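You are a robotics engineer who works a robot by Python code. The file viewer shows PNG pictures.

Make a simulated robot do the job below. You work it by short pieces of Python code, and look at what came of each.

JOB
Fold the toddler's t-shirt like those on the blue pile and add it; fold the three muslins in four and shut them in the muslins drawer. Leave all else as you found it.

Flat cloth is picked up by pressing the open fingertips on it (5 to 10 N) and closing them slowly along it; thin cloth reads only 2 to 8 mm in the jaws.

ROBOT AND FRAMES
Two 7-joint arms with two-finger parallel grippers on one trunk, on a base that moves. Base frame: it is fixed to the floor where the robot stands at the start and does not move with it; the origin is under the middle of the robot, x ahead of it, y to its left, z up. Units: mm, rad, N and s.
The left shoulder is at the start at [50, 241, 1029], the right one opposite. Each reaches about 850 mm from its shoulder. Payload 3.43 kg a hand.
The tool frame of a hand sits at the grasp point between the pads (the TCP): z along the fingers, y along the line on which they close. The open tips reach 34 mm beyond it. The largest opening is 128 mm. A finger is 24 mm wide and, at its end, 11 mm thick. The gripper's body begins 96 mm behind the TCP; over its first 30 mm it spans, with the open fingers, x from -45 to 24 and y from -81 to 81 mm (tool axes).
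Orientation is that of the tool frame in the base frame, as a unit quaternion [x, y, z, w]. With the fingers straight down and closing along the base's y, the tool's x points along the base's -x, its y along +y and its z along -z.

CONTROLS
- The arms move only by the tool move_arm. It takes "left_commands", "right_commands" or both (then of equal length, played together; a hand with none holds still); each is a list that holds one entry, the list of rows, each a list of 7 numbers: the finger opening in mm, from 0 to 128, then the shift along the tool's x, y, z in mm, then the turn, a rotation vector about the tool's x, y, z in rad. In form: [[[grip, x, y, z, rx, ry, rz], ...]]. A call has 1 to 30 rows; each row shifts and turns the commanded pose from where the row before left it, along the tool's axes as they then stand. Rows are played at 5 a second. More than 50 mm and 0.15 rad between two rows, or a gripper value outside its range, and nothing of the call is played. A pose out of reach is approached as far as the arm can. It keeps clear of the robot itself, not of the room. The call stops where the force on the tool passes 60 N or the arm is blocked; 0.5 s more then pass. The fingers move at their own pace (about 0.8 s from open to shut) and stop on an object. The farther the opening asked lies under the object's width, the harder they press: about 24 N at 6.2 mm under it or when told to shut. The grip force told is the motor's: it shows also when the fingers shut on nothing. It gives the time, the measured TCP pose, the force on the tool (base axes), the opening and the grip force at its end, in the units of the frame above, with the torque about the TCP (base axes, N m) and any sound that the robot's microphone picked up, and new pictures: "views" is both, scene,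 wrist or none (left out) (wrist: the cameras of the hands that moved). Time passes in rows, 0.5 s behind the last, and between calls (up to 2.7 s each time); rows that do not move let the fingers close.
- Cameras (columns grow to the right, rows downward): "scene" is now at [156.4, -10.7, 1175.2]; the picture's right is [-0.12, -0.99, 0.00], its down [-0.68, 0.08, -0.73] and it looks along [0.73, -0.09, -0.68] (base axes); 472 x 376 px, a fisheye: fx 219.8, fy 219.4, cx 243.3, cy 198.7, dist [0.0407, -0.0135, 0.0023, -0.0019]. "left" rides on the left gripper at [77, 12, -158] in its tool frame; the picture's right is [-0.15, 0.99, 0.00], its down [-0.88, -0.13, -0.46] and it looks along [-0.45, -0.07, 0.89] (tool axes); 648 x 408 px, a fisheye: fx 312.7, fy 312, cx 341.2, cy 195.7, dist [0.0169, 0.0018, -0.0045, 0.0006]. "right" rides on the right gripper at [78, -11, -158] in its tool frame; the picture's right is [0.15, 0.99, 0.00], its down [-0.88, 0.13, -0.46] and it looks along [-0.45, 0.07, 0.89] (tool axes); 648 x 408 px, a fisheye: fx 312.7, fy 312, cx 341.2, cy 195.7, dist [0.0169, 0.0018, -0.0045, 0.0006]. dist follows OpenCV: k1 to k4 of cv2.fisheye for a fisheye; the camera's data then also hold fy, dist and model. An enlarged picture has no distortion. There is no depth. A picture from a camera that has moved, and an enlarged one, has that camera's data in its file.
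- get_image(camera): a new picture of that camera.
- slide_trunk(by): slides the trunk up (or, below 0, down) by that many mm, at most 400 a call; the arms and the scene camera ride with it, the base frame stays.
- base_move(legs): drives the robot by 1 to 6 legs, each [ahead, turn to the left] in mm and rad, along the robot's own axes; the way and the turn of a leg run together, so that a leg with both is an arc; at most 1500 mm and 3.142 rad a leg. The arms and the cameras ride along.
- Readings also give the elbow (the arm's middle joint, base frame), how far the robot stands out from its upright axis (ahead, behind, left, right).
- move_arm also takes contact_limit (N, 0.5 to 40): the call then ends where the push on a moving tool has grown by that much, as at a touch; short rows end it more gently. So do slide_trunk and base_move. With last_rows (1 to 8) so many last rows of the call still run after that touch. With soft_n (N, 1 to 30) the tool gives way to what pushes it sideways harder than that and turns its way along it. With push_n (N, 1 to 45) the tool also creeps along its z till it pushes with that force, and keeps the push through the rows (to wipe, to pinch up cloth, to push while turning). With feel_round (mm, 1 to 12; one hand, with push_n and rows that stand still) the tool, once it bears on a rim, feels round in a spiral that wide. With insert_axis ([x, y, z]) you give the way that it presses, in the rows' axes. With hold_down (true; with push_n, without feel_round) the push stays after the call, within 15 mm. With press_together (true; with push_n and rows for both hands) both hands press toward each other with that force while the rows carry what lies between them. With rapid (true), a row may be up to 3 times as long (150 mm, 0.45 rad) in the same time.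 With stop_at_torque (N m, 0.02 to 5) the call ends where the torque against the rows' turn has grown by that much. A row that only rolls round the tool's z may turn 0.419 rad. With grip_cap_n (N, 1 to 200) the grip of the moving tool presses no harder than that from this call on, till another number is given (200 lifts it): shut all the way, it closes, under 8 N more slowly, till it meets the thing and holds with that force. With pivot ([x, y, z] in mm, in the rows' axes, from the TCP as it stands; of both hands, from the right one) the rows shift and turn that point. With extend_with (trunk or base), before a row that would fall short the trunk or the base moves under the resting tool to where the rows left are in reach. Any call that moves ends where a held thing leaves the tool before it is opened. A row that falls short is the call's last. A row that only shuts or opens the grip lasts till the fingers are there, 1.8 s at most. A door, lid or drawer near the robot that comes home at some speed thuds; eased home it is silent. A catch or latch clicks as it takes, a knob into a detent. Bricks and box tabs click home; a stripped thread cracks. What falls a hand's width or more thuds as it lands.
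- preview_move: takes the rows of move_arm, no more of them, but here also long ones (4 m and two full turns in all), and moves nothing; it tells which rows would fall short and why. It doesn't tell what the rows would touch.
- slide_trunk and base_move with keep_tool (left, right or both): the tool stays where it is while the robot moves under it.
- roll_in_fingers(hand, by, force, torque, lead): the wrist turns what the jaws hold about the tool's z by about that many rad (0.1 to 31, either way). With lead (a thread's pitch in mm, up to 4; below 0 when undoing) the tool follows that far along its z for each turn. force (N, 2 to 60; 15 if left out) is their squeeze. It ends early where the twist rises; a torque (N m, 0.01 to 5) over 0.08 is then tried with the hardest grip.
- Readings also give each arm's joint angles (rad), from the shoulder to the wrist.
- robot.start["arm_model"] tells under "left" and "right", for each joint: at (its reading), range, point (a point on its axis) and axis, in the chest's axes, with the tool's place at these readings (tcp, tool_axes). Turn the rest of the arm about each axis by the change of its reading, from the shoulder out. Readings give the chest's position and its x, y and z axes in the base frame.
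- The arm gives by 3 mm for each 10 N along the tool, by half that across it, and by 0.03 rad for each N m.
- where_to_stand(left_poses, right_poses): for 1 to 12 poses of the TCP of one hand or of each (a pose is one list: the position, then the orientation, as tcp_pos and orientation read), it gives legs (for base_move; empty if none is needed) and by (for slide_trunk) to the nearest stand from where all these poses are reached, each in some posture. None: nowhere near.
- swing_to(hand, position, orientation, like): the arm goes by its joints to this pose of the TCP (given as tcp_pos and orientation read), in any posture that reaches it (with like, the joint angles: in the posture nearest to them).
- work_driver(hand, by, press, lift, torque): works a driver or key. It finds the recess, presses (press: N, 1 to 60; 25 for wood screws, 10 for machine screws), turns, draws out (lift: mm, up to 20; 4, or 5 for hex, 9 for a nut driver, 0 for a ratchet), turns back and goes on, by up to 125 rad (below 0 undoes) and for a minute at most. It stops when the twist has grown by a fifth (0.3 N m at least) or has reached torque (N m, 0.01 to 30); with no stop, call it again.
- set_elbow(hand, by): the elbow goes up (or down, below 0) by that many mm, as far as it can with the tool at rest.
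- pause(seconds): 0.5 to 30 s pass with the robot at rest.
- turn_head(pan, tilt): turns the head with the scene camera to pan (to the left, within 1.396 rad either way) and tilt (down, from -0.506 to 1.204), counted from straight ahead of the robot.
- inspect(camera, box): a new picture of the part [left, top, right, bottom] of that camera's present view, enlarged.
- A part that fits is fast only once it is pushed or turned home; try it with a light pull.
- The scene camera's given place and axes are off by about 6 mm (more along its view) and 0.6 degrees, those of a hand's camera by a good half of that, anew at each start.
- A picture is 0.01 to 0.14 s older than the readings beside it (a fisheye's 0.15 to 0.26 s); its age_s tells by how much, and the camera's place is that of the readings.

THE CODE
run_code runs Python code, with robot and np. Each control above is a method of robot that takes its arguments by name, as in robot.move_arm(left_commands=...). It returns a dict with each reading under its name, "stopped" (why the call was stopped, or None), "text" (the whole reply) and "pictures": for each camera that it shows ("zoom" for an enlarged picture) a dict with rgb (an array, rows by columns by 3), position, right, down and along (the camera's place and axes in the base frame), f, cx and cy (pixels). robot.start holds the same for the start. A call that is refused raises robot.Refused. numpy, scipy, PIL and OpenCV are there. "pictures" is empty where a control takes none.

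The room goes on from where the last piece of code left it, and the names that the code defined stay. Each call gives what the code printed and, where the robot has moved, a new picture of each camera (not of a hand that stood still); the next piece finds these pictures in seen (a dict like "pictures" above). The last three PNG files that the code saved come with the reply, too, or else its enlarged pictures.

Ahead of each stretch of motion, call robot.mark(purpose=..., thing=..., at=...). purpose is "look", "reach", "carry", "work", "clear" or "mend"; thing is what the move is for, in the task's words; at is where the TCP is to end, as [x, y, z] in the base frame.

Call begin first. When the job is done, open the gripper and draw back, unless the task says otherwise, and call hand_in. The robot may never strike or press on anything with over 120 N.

Request:
begin()

```text
The code runs in /workdir/runs/start0.
time: 0.0
left_tcp_pos: [468.0, 200.6, 836.0]
left_orientation: [-0.001, 1.0, 0.0, 0.0]
left_wrist_force: [0.5, -0.2, -0.2]
left_moment: [0.02, -0.02, 0.01]
left_grip_width: 128.1
left_grasp_force: 0.1
left_joint angles: [1.473, 0.738, -1.306, 1.749, 1.534, -1.778, 1.0]
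left_elbow: [293.1, 432.4, 1008.4]
right_tcp_pos: [420.1, -131.4, 921.0]
right_orientation: [-0.001, 1.0, 0.001, 0.0]
right_wrist_force: [-0.3, -0.9, -0.2]
right_moment: [0.0, 0.06, 0.0]
right_grip_width: 128.2
right_grasp_force: 0.0
right_joint angles: [1.698, 0.595, -1.312, 1.817, -1.382, 1.861, -1.878]
right_elbow: [313.0, -400.7, 1065.7]
trunk travel left (down, up): [-200.0, 201.0]
robot x, y, heading: [2.6, 0.8, 0.001]
stands out: [515.0, 280.0, 503.0, 464.0]
chest position: [0.2, -0.5, 1028.5]
chest axes: [[1.0, 0.0, 0.0], [0.0, 1.0, 0.0], [0.0, 0.0, 1.0]]
head pan, tilt: [-0.122, 0.752]
at 0 s; pictures: scene, right, left
```

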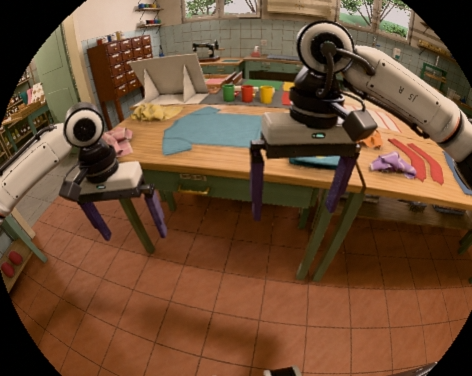

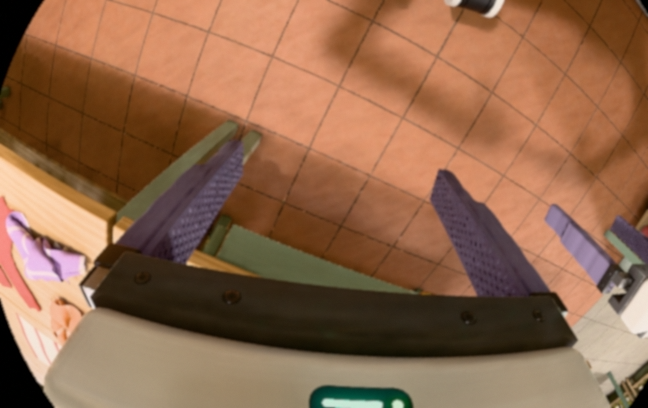

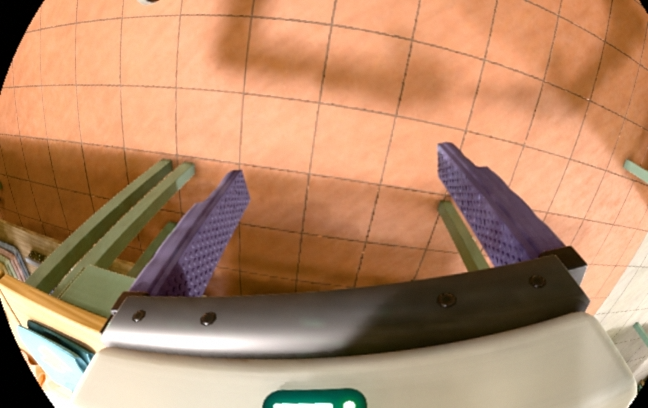

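```python
import numpy as np, cv2
from PIL import Image
print(robot.start.keys())
for k,v in robot.start['pictures'].items():
    print(k,{a:(b if a!='rgb' else b.shape) for a,b in v.items()})
print(robot.start['arm_model'])
r=robot.inspect(camera='scene',box=[90,40,290,200])
r=robot.inspect(camera='scene',box=[270,70,472,230])
r=robot.inspect(camera='scene',box=[130,140,280,240])
print({a:(b if a!='rgb' else b.shape) for a,b in r['pictures']['zoom'].items()})
```

```text
dict_keys(['stopped', 'text', 'time', 'left_tcp_pos', 'left_orientation', 'left_wrist_force', 'left_moment', 'left_grip_width', 'left_grasp_force', 'left_joint angles', 'left_elbow', 'right_tcp_pos', 'right_orientation', 'right_wrist_force', 'right_moment', 'right_grip_width', 'right_grasp_force', 'right_joint angles', 'right_elbow', 'trunk travel left (down, up)', 'robot x, y, heading', 'stands out', 'chest position', 'chest axes', 'head pan, tilt', 'pictures', 'arm_model'])
scene {'position': array([ 156.4,  -10.7, 1175.2]), 'right': array([-0.1223, -0.9925,  0.    ]), 'down': array([-0.6777,  0.0835, -0.7306]), 'along': array([ 0.7251, -0.0893, -0.6828]), 'f': 219.8, 'cx': 243.3, 'cy': 198.7, 'fy': 219.4, 'dist': array([ 0.0407, -0.0135,  0.0023, -0.0019]), 'model': 'fisheye', 'age_s': 0.191, 'rgb': (376, 472, 3)}
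right {'position': array([ 341.5, -144. , 1078.7]), 'right': array([-1.466e-01,  9.892e-01, -8.000e-04]), 'down': array([0.8801, 0.1308, 0.4565]), 'along': array([ 0.4516,  0.0662, -0.8898]), 'f': 312.7, 'cx': 341.2, 'cy': 195.7, 'fy': 312.0, 'dist': array([ 0.0169,  0.0018, -0.0045,  0.0006]), 'model': 'fisheye', 'age_s': 0.225, 'rgb': (408, 648, 3)}
left {'position': array([390.3, 211.8, 993.9]), 'right': array([1.450e-01, 9.894e-01, 6.000e-04]), 'down': array([ 0.881 , -0.1294,  0.455 ]), 'along': array([ 0.4504, -0.0654, -0.8904]), 'f': 312.7, 'cx': 341.2, 'cy': 195.7, 'fy': 312.0, 'dist': array([ 0.0169,  0.0018, -0.0045,  0.0006]), 'model': 'fisheye', 'age_s': 0.249, 'rgb': (408, 648, 3)}
{'left': {'at': [1.47236, 0.73758, -1.30603, 1.74934, 1.5338, -1.77849, 0.99955], 'range': [[-1.15192, 2.96706], [-0.40143, 2.56563], [-2.56563, 2.56563], [0.03491, 2.51327], [-2.86234, 2.86234], [-2.00713, 2.00713], [-3.00197, 3.00197]], 'point': [[50.0, 176.7, 0.0], [50.0, 241.1, 0.0], [118.5, 303.7, -6.8], [291.8, 435.3, -18.6], [359.5, 367.1, 0.5], [467.7, 199.3, 42.6], [467.7, 199.3, -12.4]], 'axis': [[0.0, -1.0, 0.0], [0.0983, 0.0, 0.9952], [-0.7366, -0.6724, 0.0727], [0.0803, -0.1937, -0.9778], [-0.5301, 0.8224, -0.2065], [-0.8406, -0.5417, 0.0004], [0.0003, 0.0004, 1.0]], 'slides': [False, False, False, False, False, False, False], 'tcp': [467.6, 199.2, -193.4], 'tool_axes': [[-1.0, -0.0012, 0.0003], [-0.0012, 1.0, -0.0004], [-0.0003, -0.0004, -1.0]]}, 'right': {'at': [1.69733, 0.59568, -1.31319, 1.81741, -1.38213, 1.86087, -1.87832], 'range': [[-1.15192, 2.96706], [-0.40143, 2.56563], [-2.56563, 2.56563], [0.03491, 2.51327], [-2.86234, 2.86234], [-2.00713, 2.00713], [-3.00197, 3.00197]], 'point': [[50.0, -176.8, 0.0], [50.0, -241.2, 0.0], [126.4, -293.3, 9.7], [314.7, -399.1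, 38.8], [360.9, -318.4, 69.9], [420.2, -132.1, 128.2], [420.2, -132.1, 73.2]], 'axis': [[0.0, -1.0, 0.0], [0.1263, 0.0, -0.992], [0.8212, -0.561, 0.1045], [-0.2639, -0.2109, 0.9412], [0.2903, 0.9132, 0.286], [-0.953, 0.303, 0.0], [0.0, 0.0, -1.0]], 'slides': [False, False, False, False, False, False, False], 'tcp': [420.2, -132.1, -107.8], 'tool_axes': [[-1.0, 0.0002, 0.0], [0.0002, 1.0, 0.0], [0.0, 0.0, -1.0]]}}
{'position': array([ 156.4,  -10.7, 1175.2]), 'right': array([-0.1223, -0.9925,  0.    ]), 'down': array([-0.6777,  0.0835, -0.7306]), 'along': array([ 0.7251, -0.0893, -0.6828]), 'f': 633.2, 'cx': 363.0, 'cy': 264.7, 'age_s': 0.191, 'rgb': (472, 472, 3)}
at 0 s; pictures: 002_zoom.png, 003_zoom.png, 004_zoom.png
```

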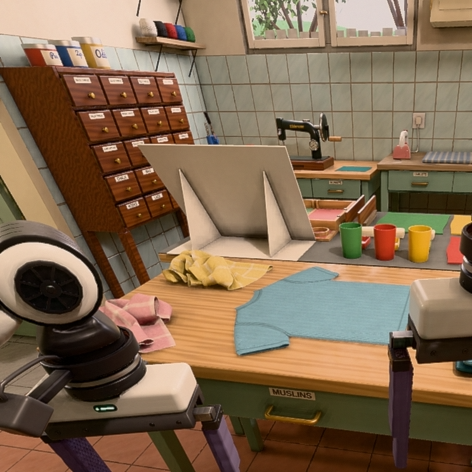

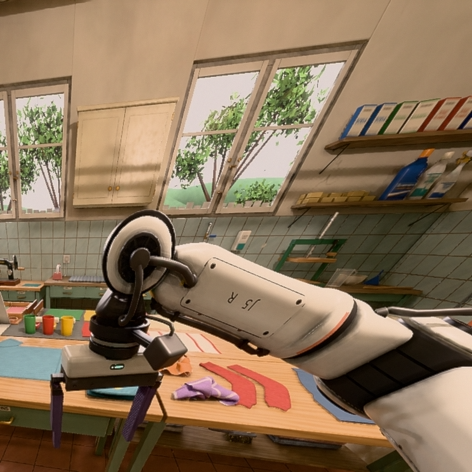

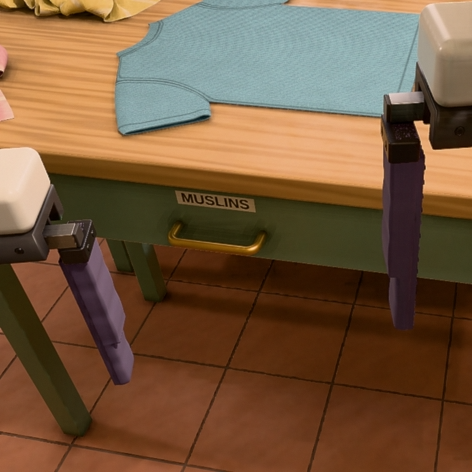

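```python
from scipy.spatial.transform import Rotation as Rot
def ray(p,u,v):
    fx=p['f']; fy=p.get('fy',fx)
    x=(u-p['cx'])/fx; y=(v-p['cy'])/fy
    if p.get('model')=='fisheye':
        td=np.hypot(x,y); k=p['dist']; t=td
        for _ in range(12):
            t2=t*t
            t-= (t*(1+k[0]*t2+k[1]*t2**2+k[2]*t2**3+k[3]*t2**4)-td)/(1+3*k[0]*t2+5*k[1]*t2**2+7*k[2]*t2**3+9*k[3]*t2**4)
        s=np.sin(t)/td if td>1e-9 else 1
        d=np.array([x*s,y*s,np.cos(t)])
    else:
        d=np.array([x,y,1.]); d/=np.linalg.norm(d)
    return d[0]*np.array(p['right'])+d[1]*np.array(p['down'])+d[2]*np.array(p['along'])
def onz(p,u,v,z):
    d=ray(p,u,v); o=np.array(p['position']); return o+d*(z-o[2])/d[2]
def proj(p,P):
    P=np.asarray(P,float); d=P-np.array(p['position'])
    x=d@np.array(p['right']); y=d@np.array(p['down']); z=d@np.array(p['along'])
    fx=p['f']; fy=p.get('fy',fx)
    if p.get('model')=='fisheye':
        r=np.hypot(x,y); t=np.arctan2(r,z); k=p['dist']; t2=t*t
        td=t*(1+k[0]*t2+k[1]*t2**2+k[2]*t2**3+k[3]*t2**4); s=td/np.maximum(r,1e-9)
        return np.stack([p['cx']+fx*x*s,p['cy']+fy*y*s],-1)
    return np.stack([p['cx']+fx*x/z,p['cy']+fy*y/z],-1)
def tri(*obs):
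    A=np.zeros((3,3)); b=np.zeros(3)
    for p,u,v in obs:
        d=ray(p,u,v); M=np.eye(3)-np.outer(d,d); A+=M; b+=M@np.array(p['position'])
    X=np.linalg.solve(A,b)
    return X,[np.linalg.norm(np.cross(X-np.array(p['position']),ray(p,u,v))) for p,u,v in obs]
def save(p,name,s=2):
    im=Image.fromarray(p['rgb'] if isinstance(p,dict) else p); im=im.resize((int(im.width*s),int(im.height*s)),Image.LANCZOS); im.save(name)
def zoom(cam,box):
    return robot.inspect(camera=cam,box=[int(b) for b in box])['pictures']['zoom']
S0=robot.start['pictures']
z1=zoom('scene',[280,120,400,200])
z2=zoom('left',[0,230,160,408])
z3=zoom('right',[0,130,260,330])
```

```text
at 0 s; pictures: 005_zoom.png, 006_zoom.png, 007_zoom.png
```

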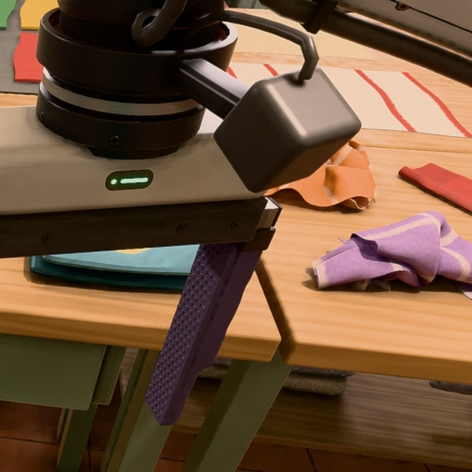

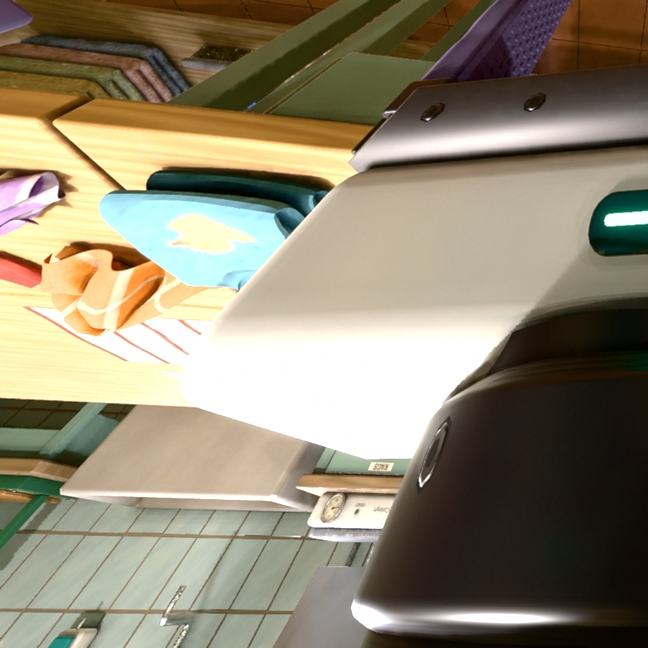

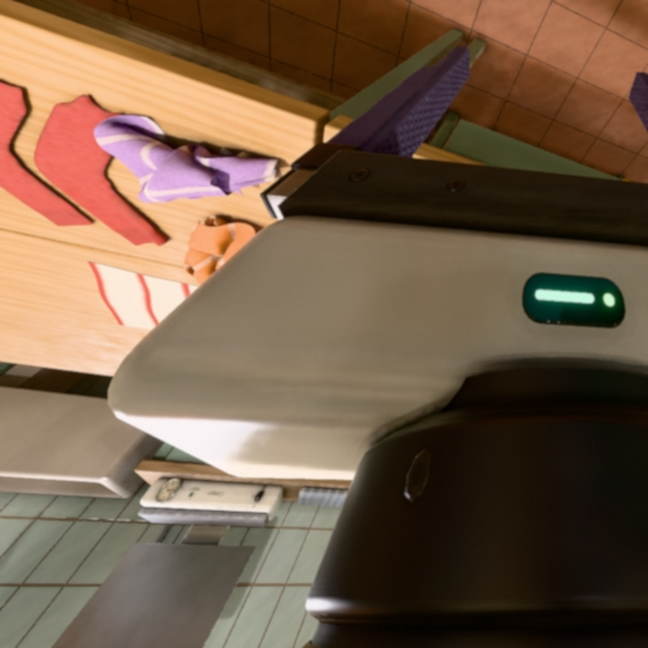

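```python
print(tri((z1,281,340),(z2,53,122),(z3,326,124)))
print(tri((z1,281,340),(z2,53,122)))
print(tri((z1,313,262),(z2,50,172),(z3,278,160)))
for zz in (720,750,780):
    print(zz,[onz(S0['scene'],u,v,zz).round() for u,v in [(120,160),(160,165),(240,172),(335,182),(420,195),(165,153),(210,108),(263,146)]])
```

```text
(array([ 572.94568566, -417.56011605,  793.65400554]), [np.float64(4.114412570827123), np.float64(1.0213229778012047), np.float64(3.9226116365499824)])
(array([ 574.75619194, -424.20241704,  791.65310791]), [np.float64(1.0395624058799222), np.float64(1.0391537563301425)])
(array([ 639.69276166, -484.78629897,  808.92435068]), [np.float64(16.052070538107284), np.float64(10.422077863846592), np.float64(5.678472259686144)])
720 [array([946., 425., 720.]), array([868., 225., 720.]), array([777., -76., 720.]), array([ 686., -400.,  720.]), array([ 577., -753.,  720.]), array([958., 220., 720.]), array([1466.,   32.,  720.]), array([ 951., -192.,  720.])]
750 [array([894., 396., 750.]), array([822., 210., 750.]), array([737., -71., 750.]), array([ 651., -374.,  750.]), array([ 549., -704.,  750.]), array([905., 205., 750.]), array([1379.,   29.,  750.]), array([ 899., -180.,  750.])]
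780 [array([842., 368., 780.]), array([775., 194., 780.]), array([696., -67., 780.]), array([ 616., -349.,  780.]), array([ 521., -655.,  780.]), array([852., 190., 780.]), array([1293.,   26.,  780.]), array([ 847., -168.,  780.])]
at 0 s; pictures: none, as the robot has not moved
```

```python
ZT=792.
def ortho(pics,x0,x1,y0,y1,z=None,res=1.0,grid=100,frame=None):
    # image: up = +x, left = +y  (in frame)
    z=ZT if z is None else z
    if isinstance(pics,dict): pics=[pics]
    xs=np.arange(x1,x0,-res); ys=np.arange(y1,y0,-res)
    X,Y=np.meshgrid(xs,ys,indexing='ij')
    P=np.stack([X,Y,np.full_like(X,z)],-1)
    if frame is not None: P=frame(P)
    out=np.zeros(X.shape+(3,),np.uint8)
    for p in pics:
        uv=proj(p,P).astype(np.float32)
        h,w=p['rgb'].shape[:2]
        zz=(P-np.array(p['position']))@np.array(p['along'])
        ok=(uv[...,0]>=0)&(uv[...,0]<w-1)&(uv[...,1]>=0)&(uv[...,1]<h-1)&(zz>(1 if p.get('model')!='fisheye' else -1e9))
        im=cv2.remap(p['rgb'],uv[...,0],uv[...,1],cv2.INTER_CUBIC)
        out[ok]=im[ok]
    if grid:
        ov=out.copy()
        for x in np.arange(np.ceil(x0/grid)*grid,x1,grid):
            r=int(round((x1-x)/res)); cv2.line(ov,(0,r),(out.shape[1],r),(255,255,255),1)
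        for y in np.arange(np.ceil(y0/grid)*grid,y1,grid):
            c=int(round((y1-y)/res)); cv2.line(ov,(c,0),(c,out.shape[0]),(255,255,255),1)
        out=cv2.addWeighted(out,0.72,ov,0.28,0)
        for x in np.arange(np.ceil(x0/grid)*grid,x1,grid):
            r=int(round((x1-x)/res)); cv2.putText(out,str(int(x)),(2,r-2),cv2.FONT_HERSHEY_SIMPLEX,0.4,(0,0,0),2);cv2.putText(out,str(int(x)),(2,r-2),cv2.FONT_HERSHEY_SIMPLEX,0.4,(255,255,0),1)
        for y in np.arange(np.ceil(y0/grid)*grid,y1,grid):
            c=int(round((y1-y)/res)); cv2.putText(out,str(int(y)),(c+2,11),cv2.FONT_HERSHEY_SIMPLEX,0.4,(0,0,0),2);cv2.putText(out,str(int(y)),(c+2,11),cv2.FONT_HERSHEY_SIMPLEX,0.4,(255,255,0),1)
    return out
zs=[zoom('scene',b) for b in ([80,70,200,190],[170,70,290,190],[260,80,380,200],[350,90,470,210])]
save(ortho([S0['scene']]+zs,350,1500,-1100,700,res=1.6),'o.png',1)
save(zs[0],'a.png',1.5)
```

```text
at 0 s; pictures: o.png, a.png
```

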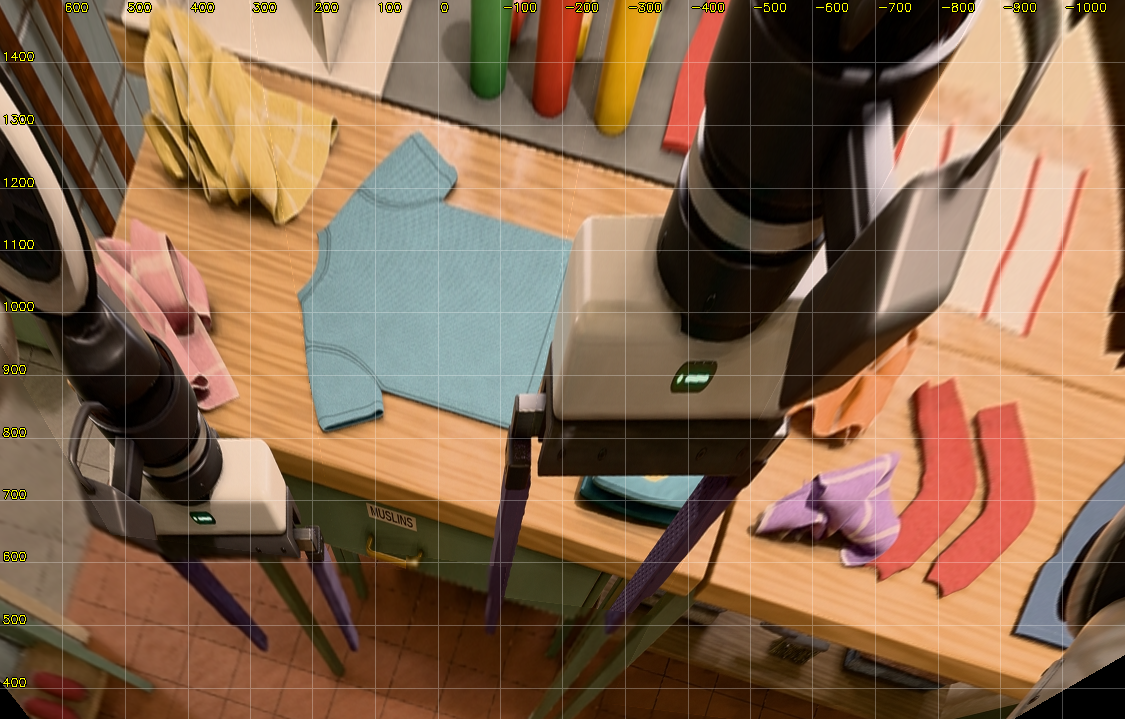

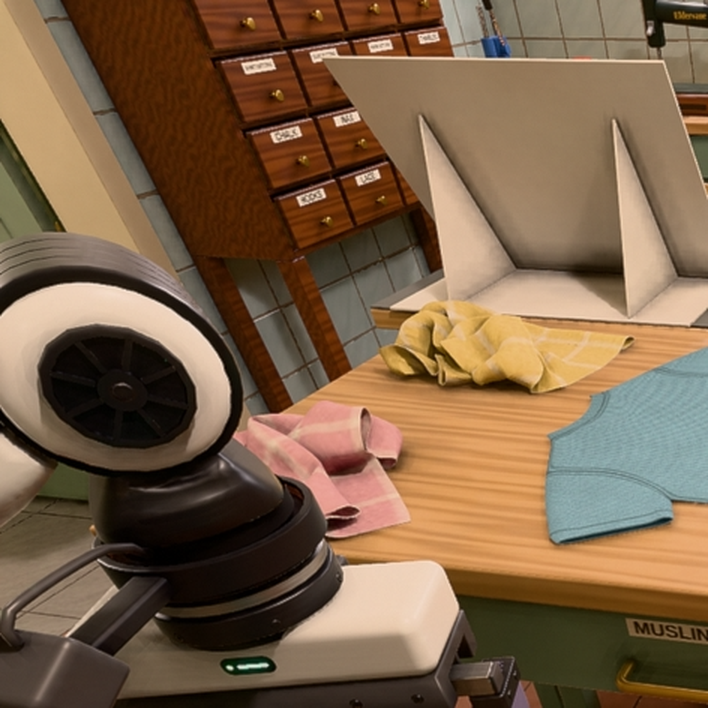

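```python
za=zoom('scene',[220,326,340,376]); zb=zoom('right',[400,0,560,60]); zc=zoom('left',[90,0,220,50])
print(onz(S0['scene'],285,371,100), onz(S0['right'],475,10,100))
print(onz(S0['scene'],285,371,1000), onz(S0['right'],475,10,1000))
```

```text
[ 178.57164852 -197.15616112  100.        ] [133.14697548 245.21190478 100.        ]
[ 160.01279094  -41.08236554 1000.        ] [ 324.74575148 -112.70238387 1000.        ]
at 0 s; pictures: 012_zoom.png, 013_zoom.png, 014_zoom.png
```

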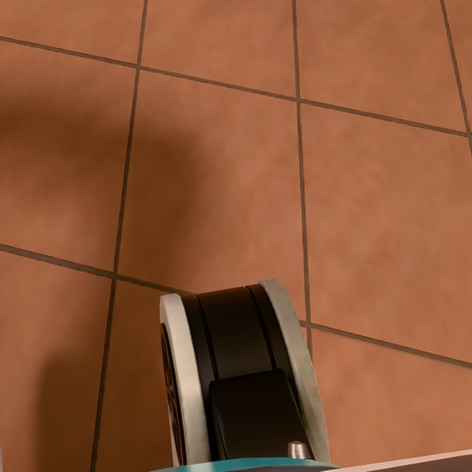

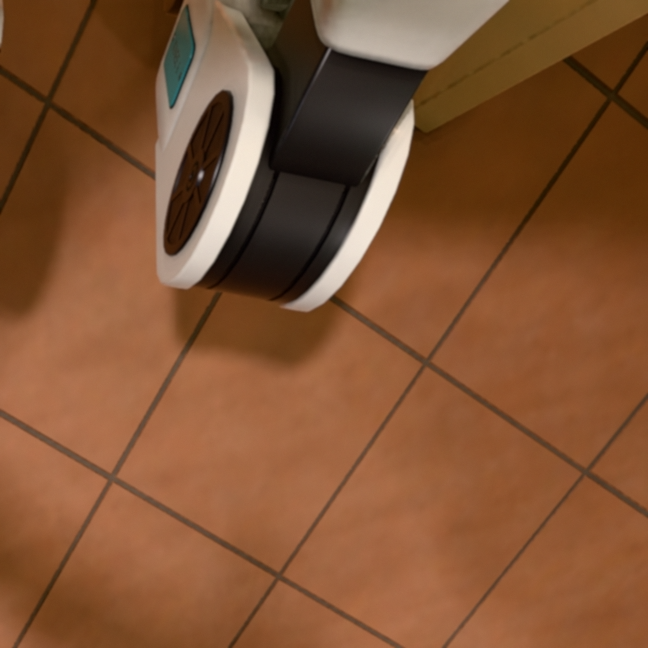

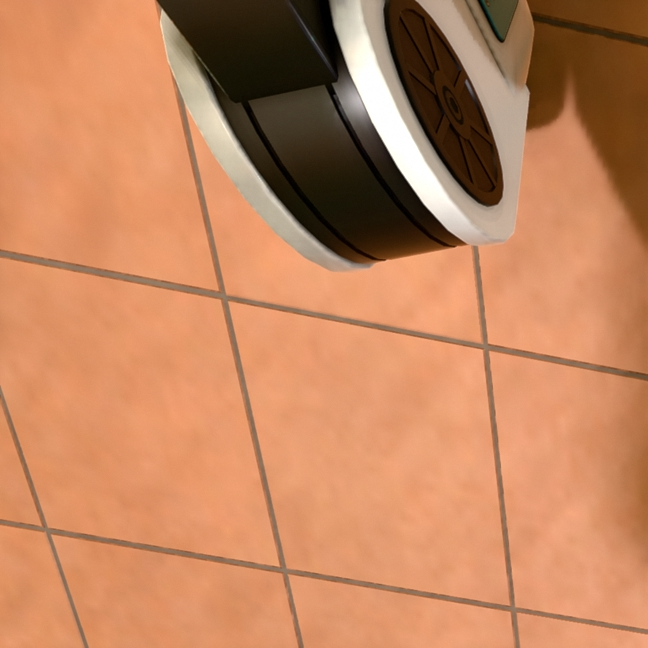

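```python
ST=dict(robot.start)
def upd(r):
    for k,v in r.items():
        if k not in('pictures','text'): ST[k]=v
    return r
def pose(h): return np.array(ST[h+'_tcp_pos'],float), Rot.from_quat(ST[h+'_orientation'])
GR={'left':128.,'right':128.}
DOWN=Rot.from_quat([0,1,0,0])
def rows_from(p0,R0,seq):
    rows=[];p=p0.copy();R=R0
    for g,p1,R1 in seq:
        d=R.inv().apply(np.asarray(p1,float)-p); rv=(R.inv()*R1).as_rotvec()
        rows.append([float(np.clip(g,0,128))]+[float(x) for x in d]+[float(x) for x in rv]); p=np.asarray(p1,float);R=R1
    return rows
def nrows(p0,R0,p1,R1,step,astep):
    return max(1,int(np.ceil(np.linalg.norm(np.asarray(p1)-p0)/step)),int(np.ceil((R0.inv()*R1).magnitude()/astep)))
def plan(way,step=45,astep=0.14):
    """way: {hand:[(pos,R or None,grip or None[,n]),...]} same number of waypoints per hand"""
    cur={h:(*pose(h),GR[h]) for h in way}; seq={h:[] for h in way}
    for i in range(len(next(iter(way.values())))):
        tg={};n=1
        for h in way:
            w=way[h][i]; p0,R0,g0=cur[h]
            p1=p0 if w[0] is None else np.asarray(w[0],float); R1=R0 if w[1] is None else w[1]; g1=g0 if w[2] is None else w[2]
            tg[h]=(p1,R1,g1); n=max(n,nrows(p0,R0,p1,R1,step,astep), w[3] if len(w)>3 else 1)
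        for h in way:
            p0,R0,g0=cur[h];p1,R1,g1=tg[h]; rv=(R0.inv()*R1).as_rotvec()
            for k in range(1,n+1):
                t=k/n; seq[h].append((g0+(g1-g0)*t,p0+(p1-p0)*t,R0*Rot.from_rotvec(rv*t)))
            cur[h]=tg[h]
    return seq
def cmds(seq): return {h+'_commands':[rows_from(*pose(h),s)] for h,s in seq.items()}
def brief(r,hands=('left','right')):
    s='t=%.1f stopped=%s'%(r.get('time',-1),r.get('stopped'))
    for h in hands:
        s+='\n  %s T=%s F=%s w=%.1f gf=%.1f'%(h,np.round(toT(r[h+'_tcp_pos']),1),r[h+'_wrist_force'],r[h+'_grip_width'],r[h+'_grasp_force'])
    for k in r:
        if 'sound' in k or 'heard' in k: s+='\n  %s: %s'%(k,r[k])
    print(s)
def play(seq,quiet=False,**kw):
    n=len(next(iter(seq.values()))); r=None
    for i in range(0,n,30):
        part={h:s[i:i+30] for h,s in seq.items()}
        r=upd(robot.move_arm(**cmds(part),**kw))
        for h in part: GR[h]=part[h][-1][0]
        if r['stopped']: break
    if not quiet: brief(r,list(seq))
    return r
def go(step=45,astep=0.14,left=None,right=None,**kw):
    way={h:w for h,w in (('left',left),('right',right)) if w is not None}
    return play(plan(way,step,astep),**kw)
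def prev(step=45,astep=0.14,left=None,right=None):
    way={h:w for h,w in (('left',left),('right',right)) if w is not None}
    r=robot.preview_move(**cmds(plan(way,step,astep))); print(r['text']); return r
HD=-0.30; ORG=np.array([0,0,0.])
def setT(hd,org):
    global HD,ORG,RT
    HD=hd; ORG=np.array(org,float); RT=Rot.from_euler('z',hd)
def toB(P):
    P=np.asarray(P,float); return P@RT.as_matrix().T+ORG
def toT(P):
    P=np.asarray(P,float); return (P-ORG)@RT.as_matrix()
n_=np.array([np.cos(-.3),np.sin(-.3),0]); l_=np.array([-np.sin(-.3),np.cos(-.3),0])
setT(-0.30,672.8*n_+300*l_)
print(ORG)
r=prev(left=[([300,370,930],DOWN,60)],right=[([300,-370,930],DOWN,60)])
```

```text
[731.40645188  87.7749517    0.        ]
every row is in reach
at 0 s; pictures: scene
```

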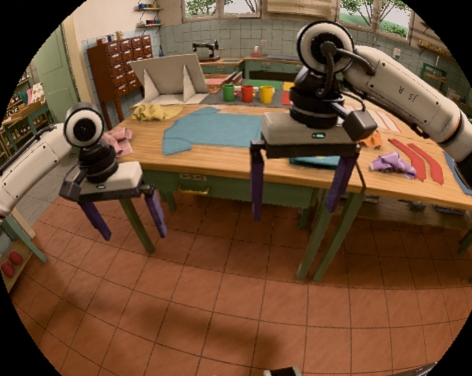

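```python
from scipy.optimize import least_squares
def simlegs(legs,x,y,h):
    for d,t in legs:
        c=d if abs(t)<1e-6 else 2*d/t*np.sin(t/2)
        x+=c*np.cos(h+t/2); y+=c*np.sin(h+t/2); h+=t
    return np.array([x,y,h])
x0=ST['robot x, y, heading']; tgt=toB([-270,0,0])
f=lambda q:(simlegs([[110,q[0]],[q[1],0],[110,q[2]]],*x0)-[tgt[0],tgt[1],-0.30])*[1,1,300]
q=least_squares(f,[0.4,280,-0.7]).x; print(q)
robot.mark(purpose='reach',thing='t-shirt on the table',at=[300,370,930])
go(left=[([300,370,930],DOWN,60)],right=[([300,-370,930],DOWN,60)])
r=upd(robot.slide_trunk(by=120))
r=upd(robot.base_move(legs=[[110,float(q[0])],[float(q[1]),0],[110,float(q[2])]]))
print(r['text'])
```

```text
[  0.4716713  289.81717583  -0.7726713 ]
t=1.7 stopped=None
  left T=[-497.   138.2  924.4] F=[-0.1, 0.3, -0.4] w=60.1 gf=0.1
  right T=[-276.2 -567.6  931.6] F=[-0.2, 0.5, 0.0] w=59.8 gf=0.0
time: 9.0
left_tcp_pos: [244.3, 447.0, 1044.3]
left_orientation: [-0.148, 0.989, -0.002, 0.001]
left_wrist_force: [-0.2, -0.3, -0.7]
left_moment: [0.01, 0.0, -0.02]
left_grip_width: 60.1
left_grasp_force: 0.1
left_joint angles: [1.553, 1.496, -1.047, 2.224, 1.897, -1.965, 0.796]
left_elbow: [-6.7, 561.7, 1156.3]
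right_tcp_pos: [461.3, -260.3, 1052.3]
right_orientation: [-0.146, 0.989, 0.0, -0.001]
right_wrist_force: [0.1, -0.4, -0.1]
right_moment: [0.02, -0.03, 0.02]
right_grip_width: 59.8
right_grasp_force: 0.1
right_joint angles: [1.827, 1.494, -1.312, 2.192, -1.234, 1.972, -2.372]
right_elbow: [311.4, -489.3, 1164.5]
trunk travel left (down, up): [-320.0, 81.0]
robot x, y, heading: [70.7, 6.0, 0.294]
stands out: [348.0, 280.0, 613.0, 612.0]
chest position: [67.9, 8.7, 1149.7]
chest axes: [[0.9574, 0.2889, 0.0], [-0.2889, 0.9574, 0.0], [0.0, 0.0, 1.0]]
head pan, tilt: [-0.122, 0.752]
stops so far: 1
stopped in leg 1: the robot was blocked (the scanner: something stands in an arm's way); the commanded pose is now the measured one
at 9 s; pictures: scene, right, left
```

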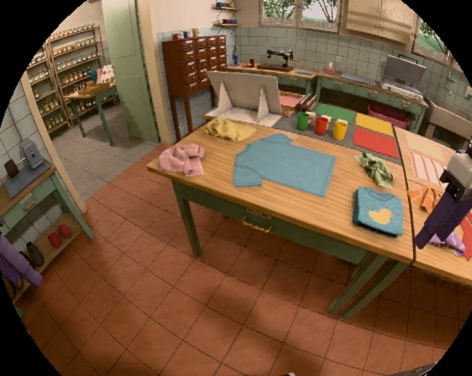

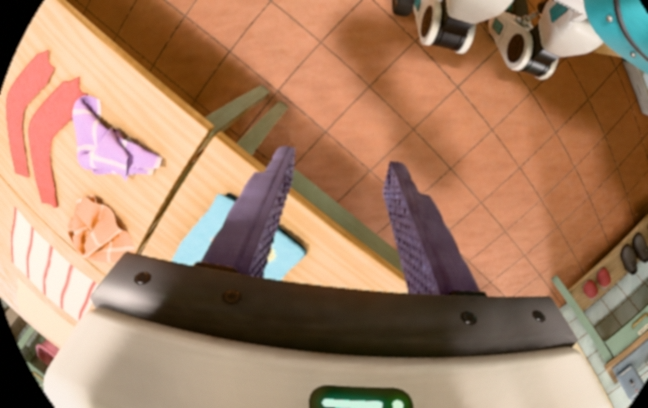

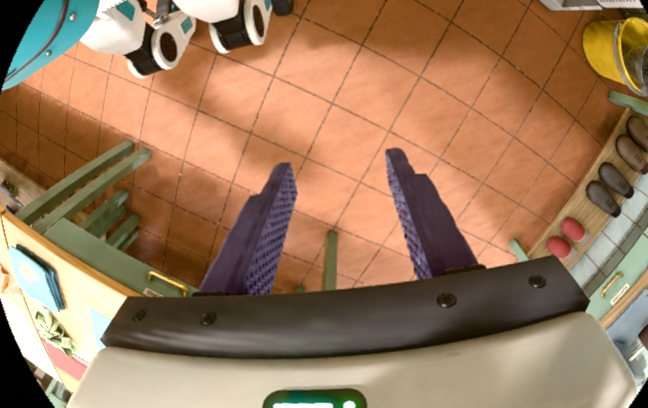

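```python
S1=dict(seen)
za=zoom('left',[500,0,648,140])
print(onz(S1['left'],545,5,0),onz(S1['left'],600,50,0),onz(S1['left'],620,95,0),onz(S1['left'],515,243,0))
zb=zoom('scene',[335,140,435,240])
zc=zoom('right',[0,40,200,300])
```

```text
[-216.50577407 1221.58855226    0.        ] [-141.58330732 1588.68589542    0.        ] [  16.08699286 1814.13725095    0.        ] [ 925.69999437 1476.58179522    0.        ]
at 9 s; pictures: 021_zoom.png, 022_zoom.png, 023_zoom.png
```

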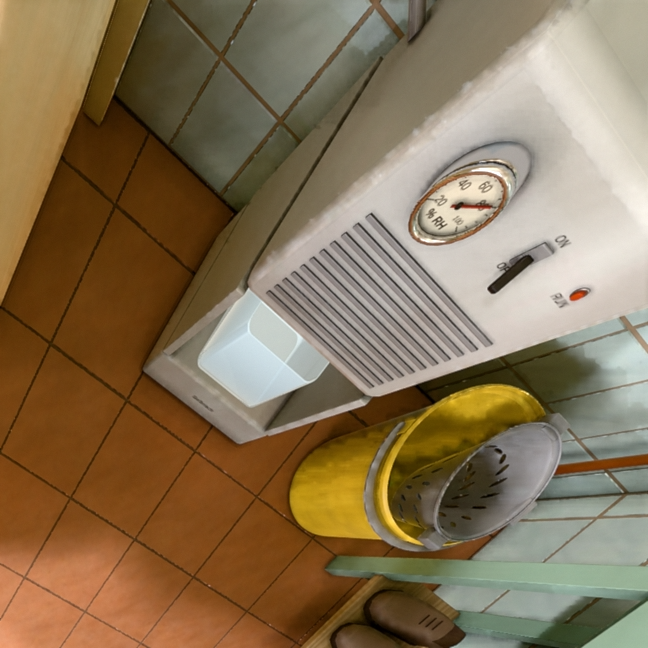

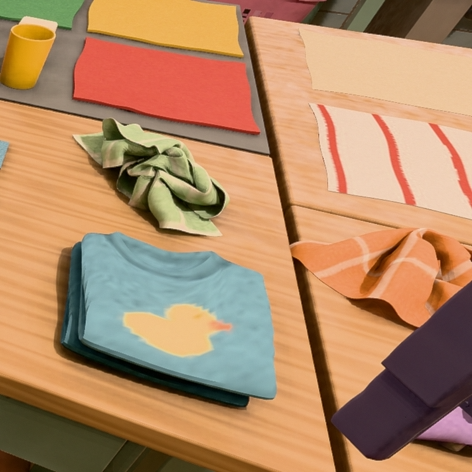

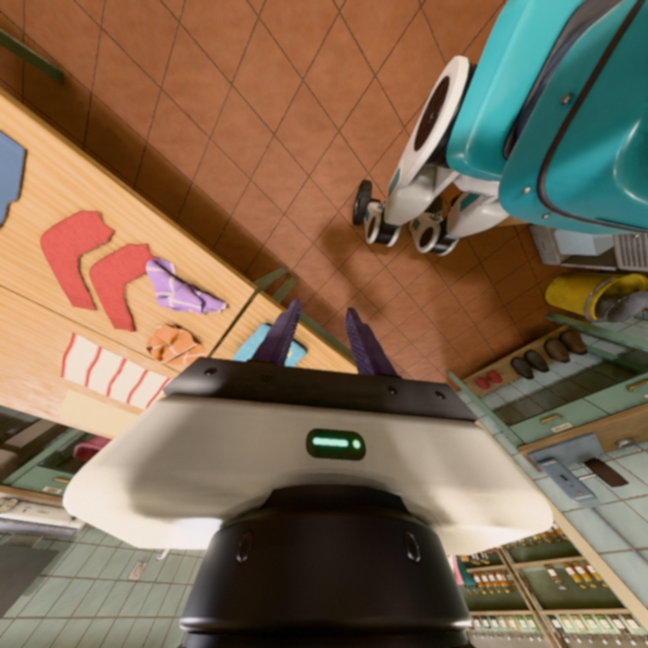

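```python
print(onz(za,2,305,0), onz(za,100,122,0))
zd=zoom('left',[330,0,560,90])
ze=zoom('right',[560,20,648,130])
print(zd['f'],zd['cx'],zd['cy'])
```

```text
[-372.70041267  521.01584427    0.        ] [-663.77284939  662.13933711    0.        ]
626.8 25.6 713.0
at 9 s; pictures: 024_zoom.png, 025_zoom.png
```

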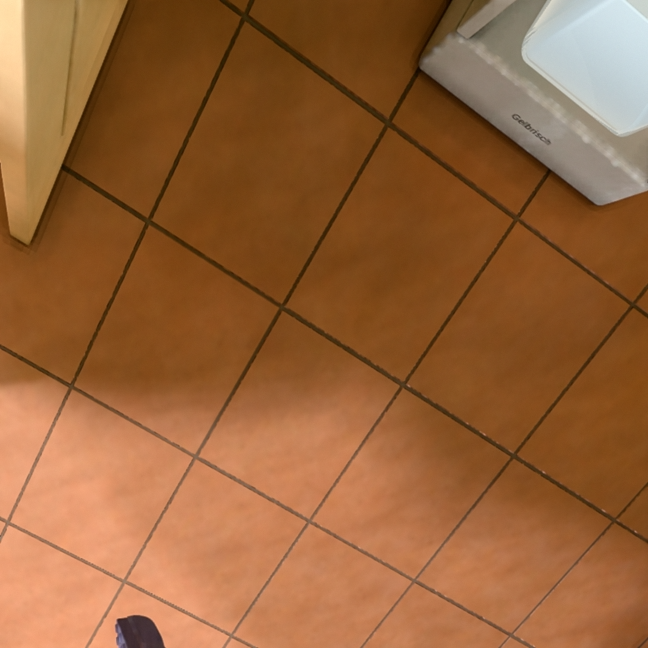

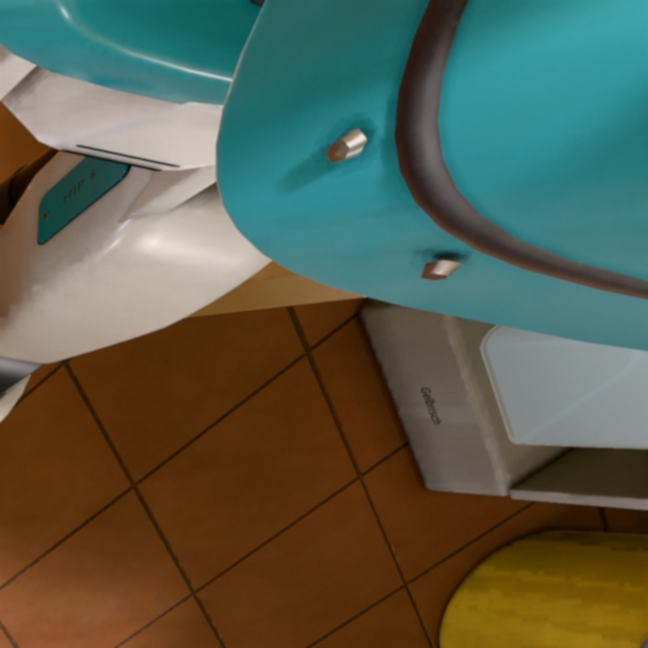

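```python
print(onz(zd,25,243,0))
x0=ST['robot x, y, heading']
legs=[[340,0],[90,-0.594]]
e=simlegs(legs,*x0); print(e,toT([e[0],e[1],0]))
robot.mark(purpose='reach',thing='t-shirt on the table',at=[880,350,1045])
r=upd(robot.base_move(legs=legs))
print(r['text'])
```

```text
[-30.34464057 401.00002173   0.        ]
[ 4.84793707e+02  1.04260139e+02 -3.00000000e-01] [-240.46986032  -57.13014823    0.        ]
time: 13.0
left_tcp_pos: [880.7, 347.0, 1044.1]
left_orientation: [0.168, 0.986, -0.002, 0.0]
left_wrist_force: [-1.4, -0.4, -0.3]
left_moment: [0.0, 0.02, 0.02]
left_grip_width: 60.1
left_grasp_force: 0.1
left_joint angles: [1.552, 1.497, -1.045, 2.224, 1.897, -1.963, 0.796]
left_elbow: [742.8, 591.2, 1160.5]
right_tcp_pos: [635.5, -349.3, 1051.3]
right_orientation: [0.169, 0.986, 0.0, 0.0]
right_wrist_force: [-0.3, -0.2, -0.8]
right_moment: [0.0, 0.02, -0.03]
right_grip_width: 59.8
right_grasp_force: 0.1
right_joint angles: [1.827, 1.494, -1.311, 2.19, -1.236, 1.972, -2.374]
right_elbow: [380.3, -447.3, 1167.7]
trunk travel left (down, up): [-320.0, 81.0]
robot x, y, heading: [478.1, 100.8, -0.339]
stands out: [349.0, 280.0, 613.0, 612.0]
chest position: [476.8, 101.9, 1149.2]
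chest axes: [[0.9422, -0.3349, 0.0], [0.3349, 0.9422, 0.0], [0.0, 0.0, 1.0]]
head pan, tilt: [-0.122, 0.752]
stops so far: 1
at 13 s; pictures: scene, right, left
```

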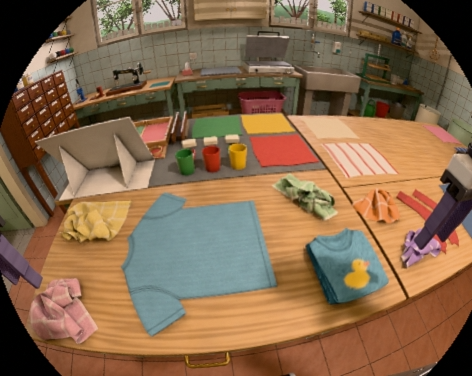

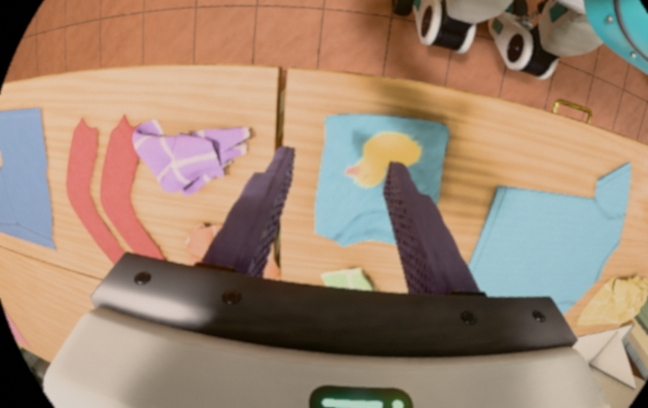

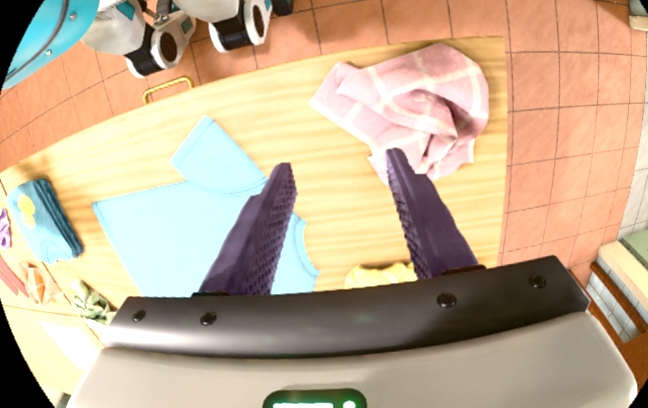

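```python
S2=dict(seen)
def zoom_pts(cam,P,base=None,pad=6):
    base=base or robot.get_image(camera=cam)['pictures'][cam]
    uv=proj(base,np.array(P)); h,w=base['rgb'].shape[:2]
    return zoom(cam,[max(0,uv[:,0].min()-pad),max(0,uv[:,1].min()-pad),min(w,uv[:,0].max()+pad),min(h,uv[:,1].max()+pad)])
def tiles(x0,x1,y0,y1,cam='scene',size=280,z=None):
    z=ZT if z is None else z
    base=robot.get_image(camera=cam)['pictures'][cam]; out=[base]
    nx=int(np.ceil((x1-x0)/size)); ny=int(np.ceil((y1-y0)/size))
    xs=np.linspace(x0,x1,nx+1); ys=np.linspace(y0,y1,ny+1)
    for i in range(nx):
        for j in range(ny):
            try: out.append(zoom_pts(cam,[toB([x,y,z]) for x in xs[i:i+2] for y in ys[j:j+2]],base,pad=3))
            except Exception as e: pass
    return out
def top(x0,x1,y0,y1,cam='scene',res=None,name='o.png',z=None,grid=50,size=280,pics=None):
    res=res or max((y1-y0)/1000,(x1-x0)/900)
    pics=pics or tiles(x0,x1,y0,y1,cam,size,z)
    im=ortho(pics,x0,x1,y0,y1,z=z,res=res,grid=grid,frame=toB)
    if name: Image.fromarray(im).save(name)
    return pics
T2=top(-50,700,-750,650,res=1.1,grid=100)
zp=zoom('scene',[295,215,400,315]); save(zp,'pile.png',1.6)
zr=zoom('right',[300,100,460,260]); save(zr,'pile_r.png',1.2)
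```

```text
at 13 s; pictures: o.png, pile.png, pile_r.png
```

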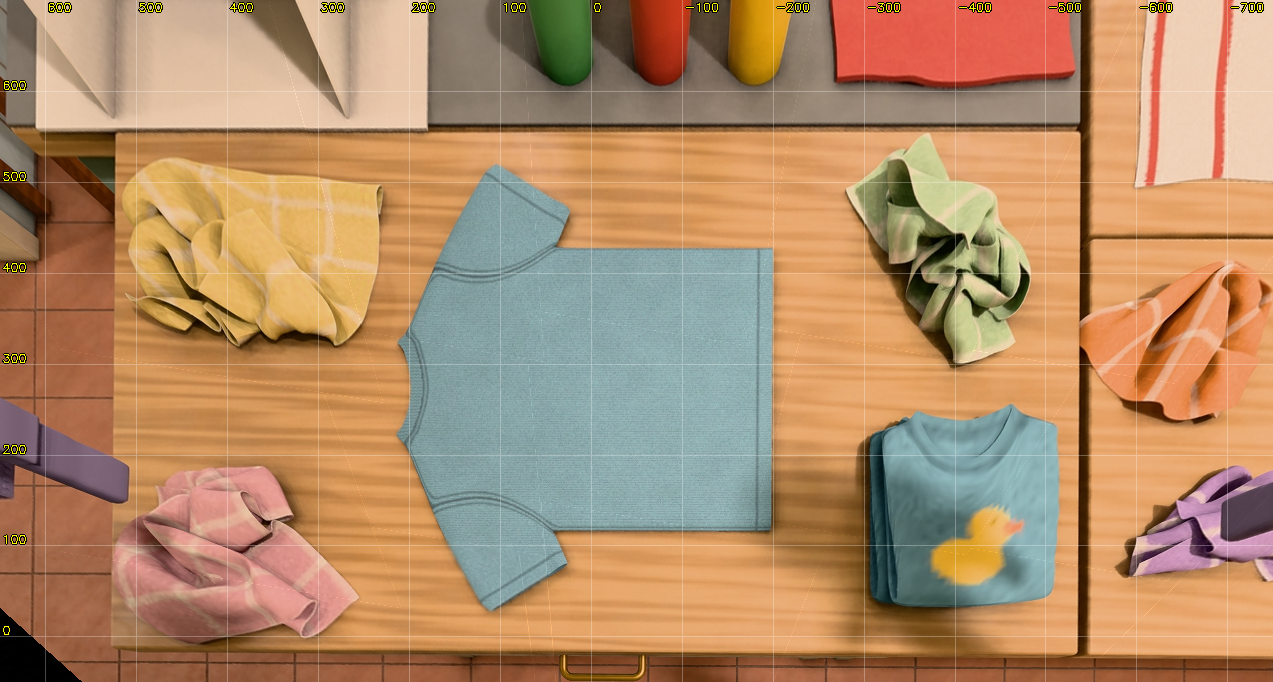

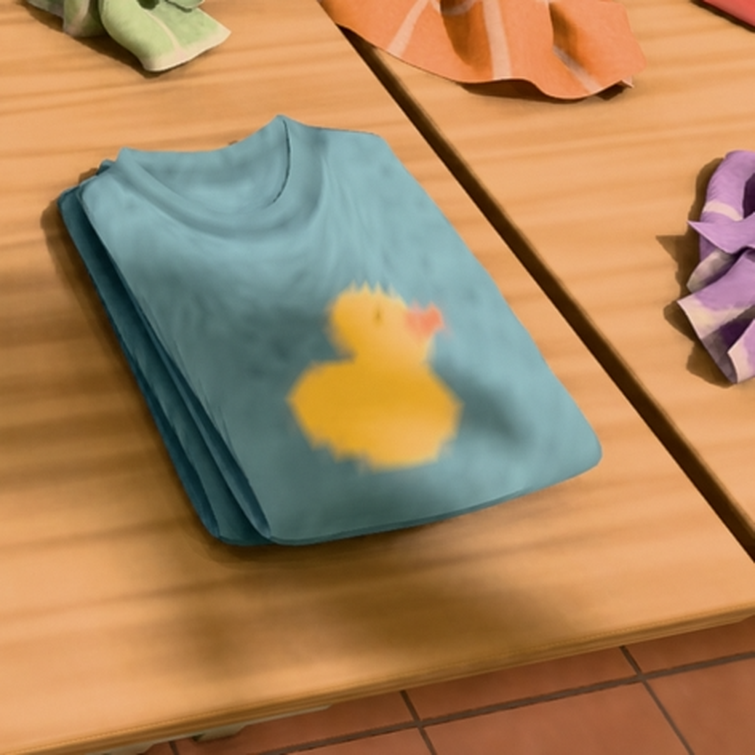

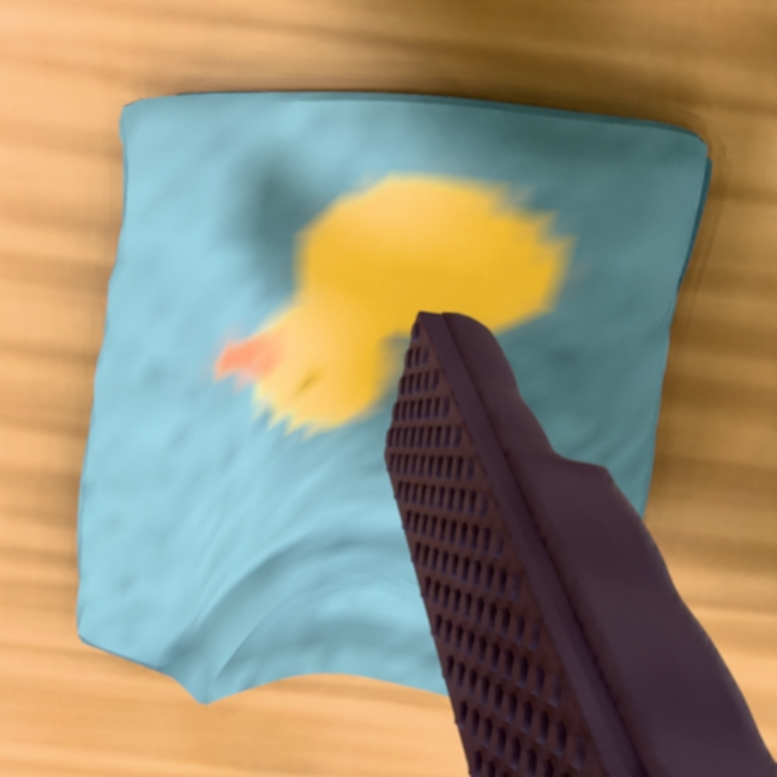

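```python
s=1.6; s2=1.2
for a,b in [((600,465),(122,108)),((270,538),(706,143)),((283,116),(205,702)),((385,138),(80,636)),((443,322),(216,368))]:
    X,e=tri((zp,a[0]/s,a[1]/s),(zr,b[0]/s2,b[1]/s2)); print(toT(X).round(1),np.round(e,1))
zl=zoom('left',[290,20,510,200]); save(zl,'a.png',1.3)
zs=zoom('scene',[115,265,205,345]); save(zs,'b.png',1.6)
zl2=zoom('left',[0,160,110,280]); save(zl2,'c.png',1.2)
```

```text
[  37.9 -464.9  835.1] [6.6 6.6]
[  31.8 -311.1  838.1] [5. 5.]
[ 220.8 -423.2  846.8] [3.1 3.1]
[ 195.6 -463.6  852.5] [3.7 3.7]
[ 103.2 -432.6  847.1] [7. 7.]
at 13 s; pictures: a.png, b.png, c.png
```

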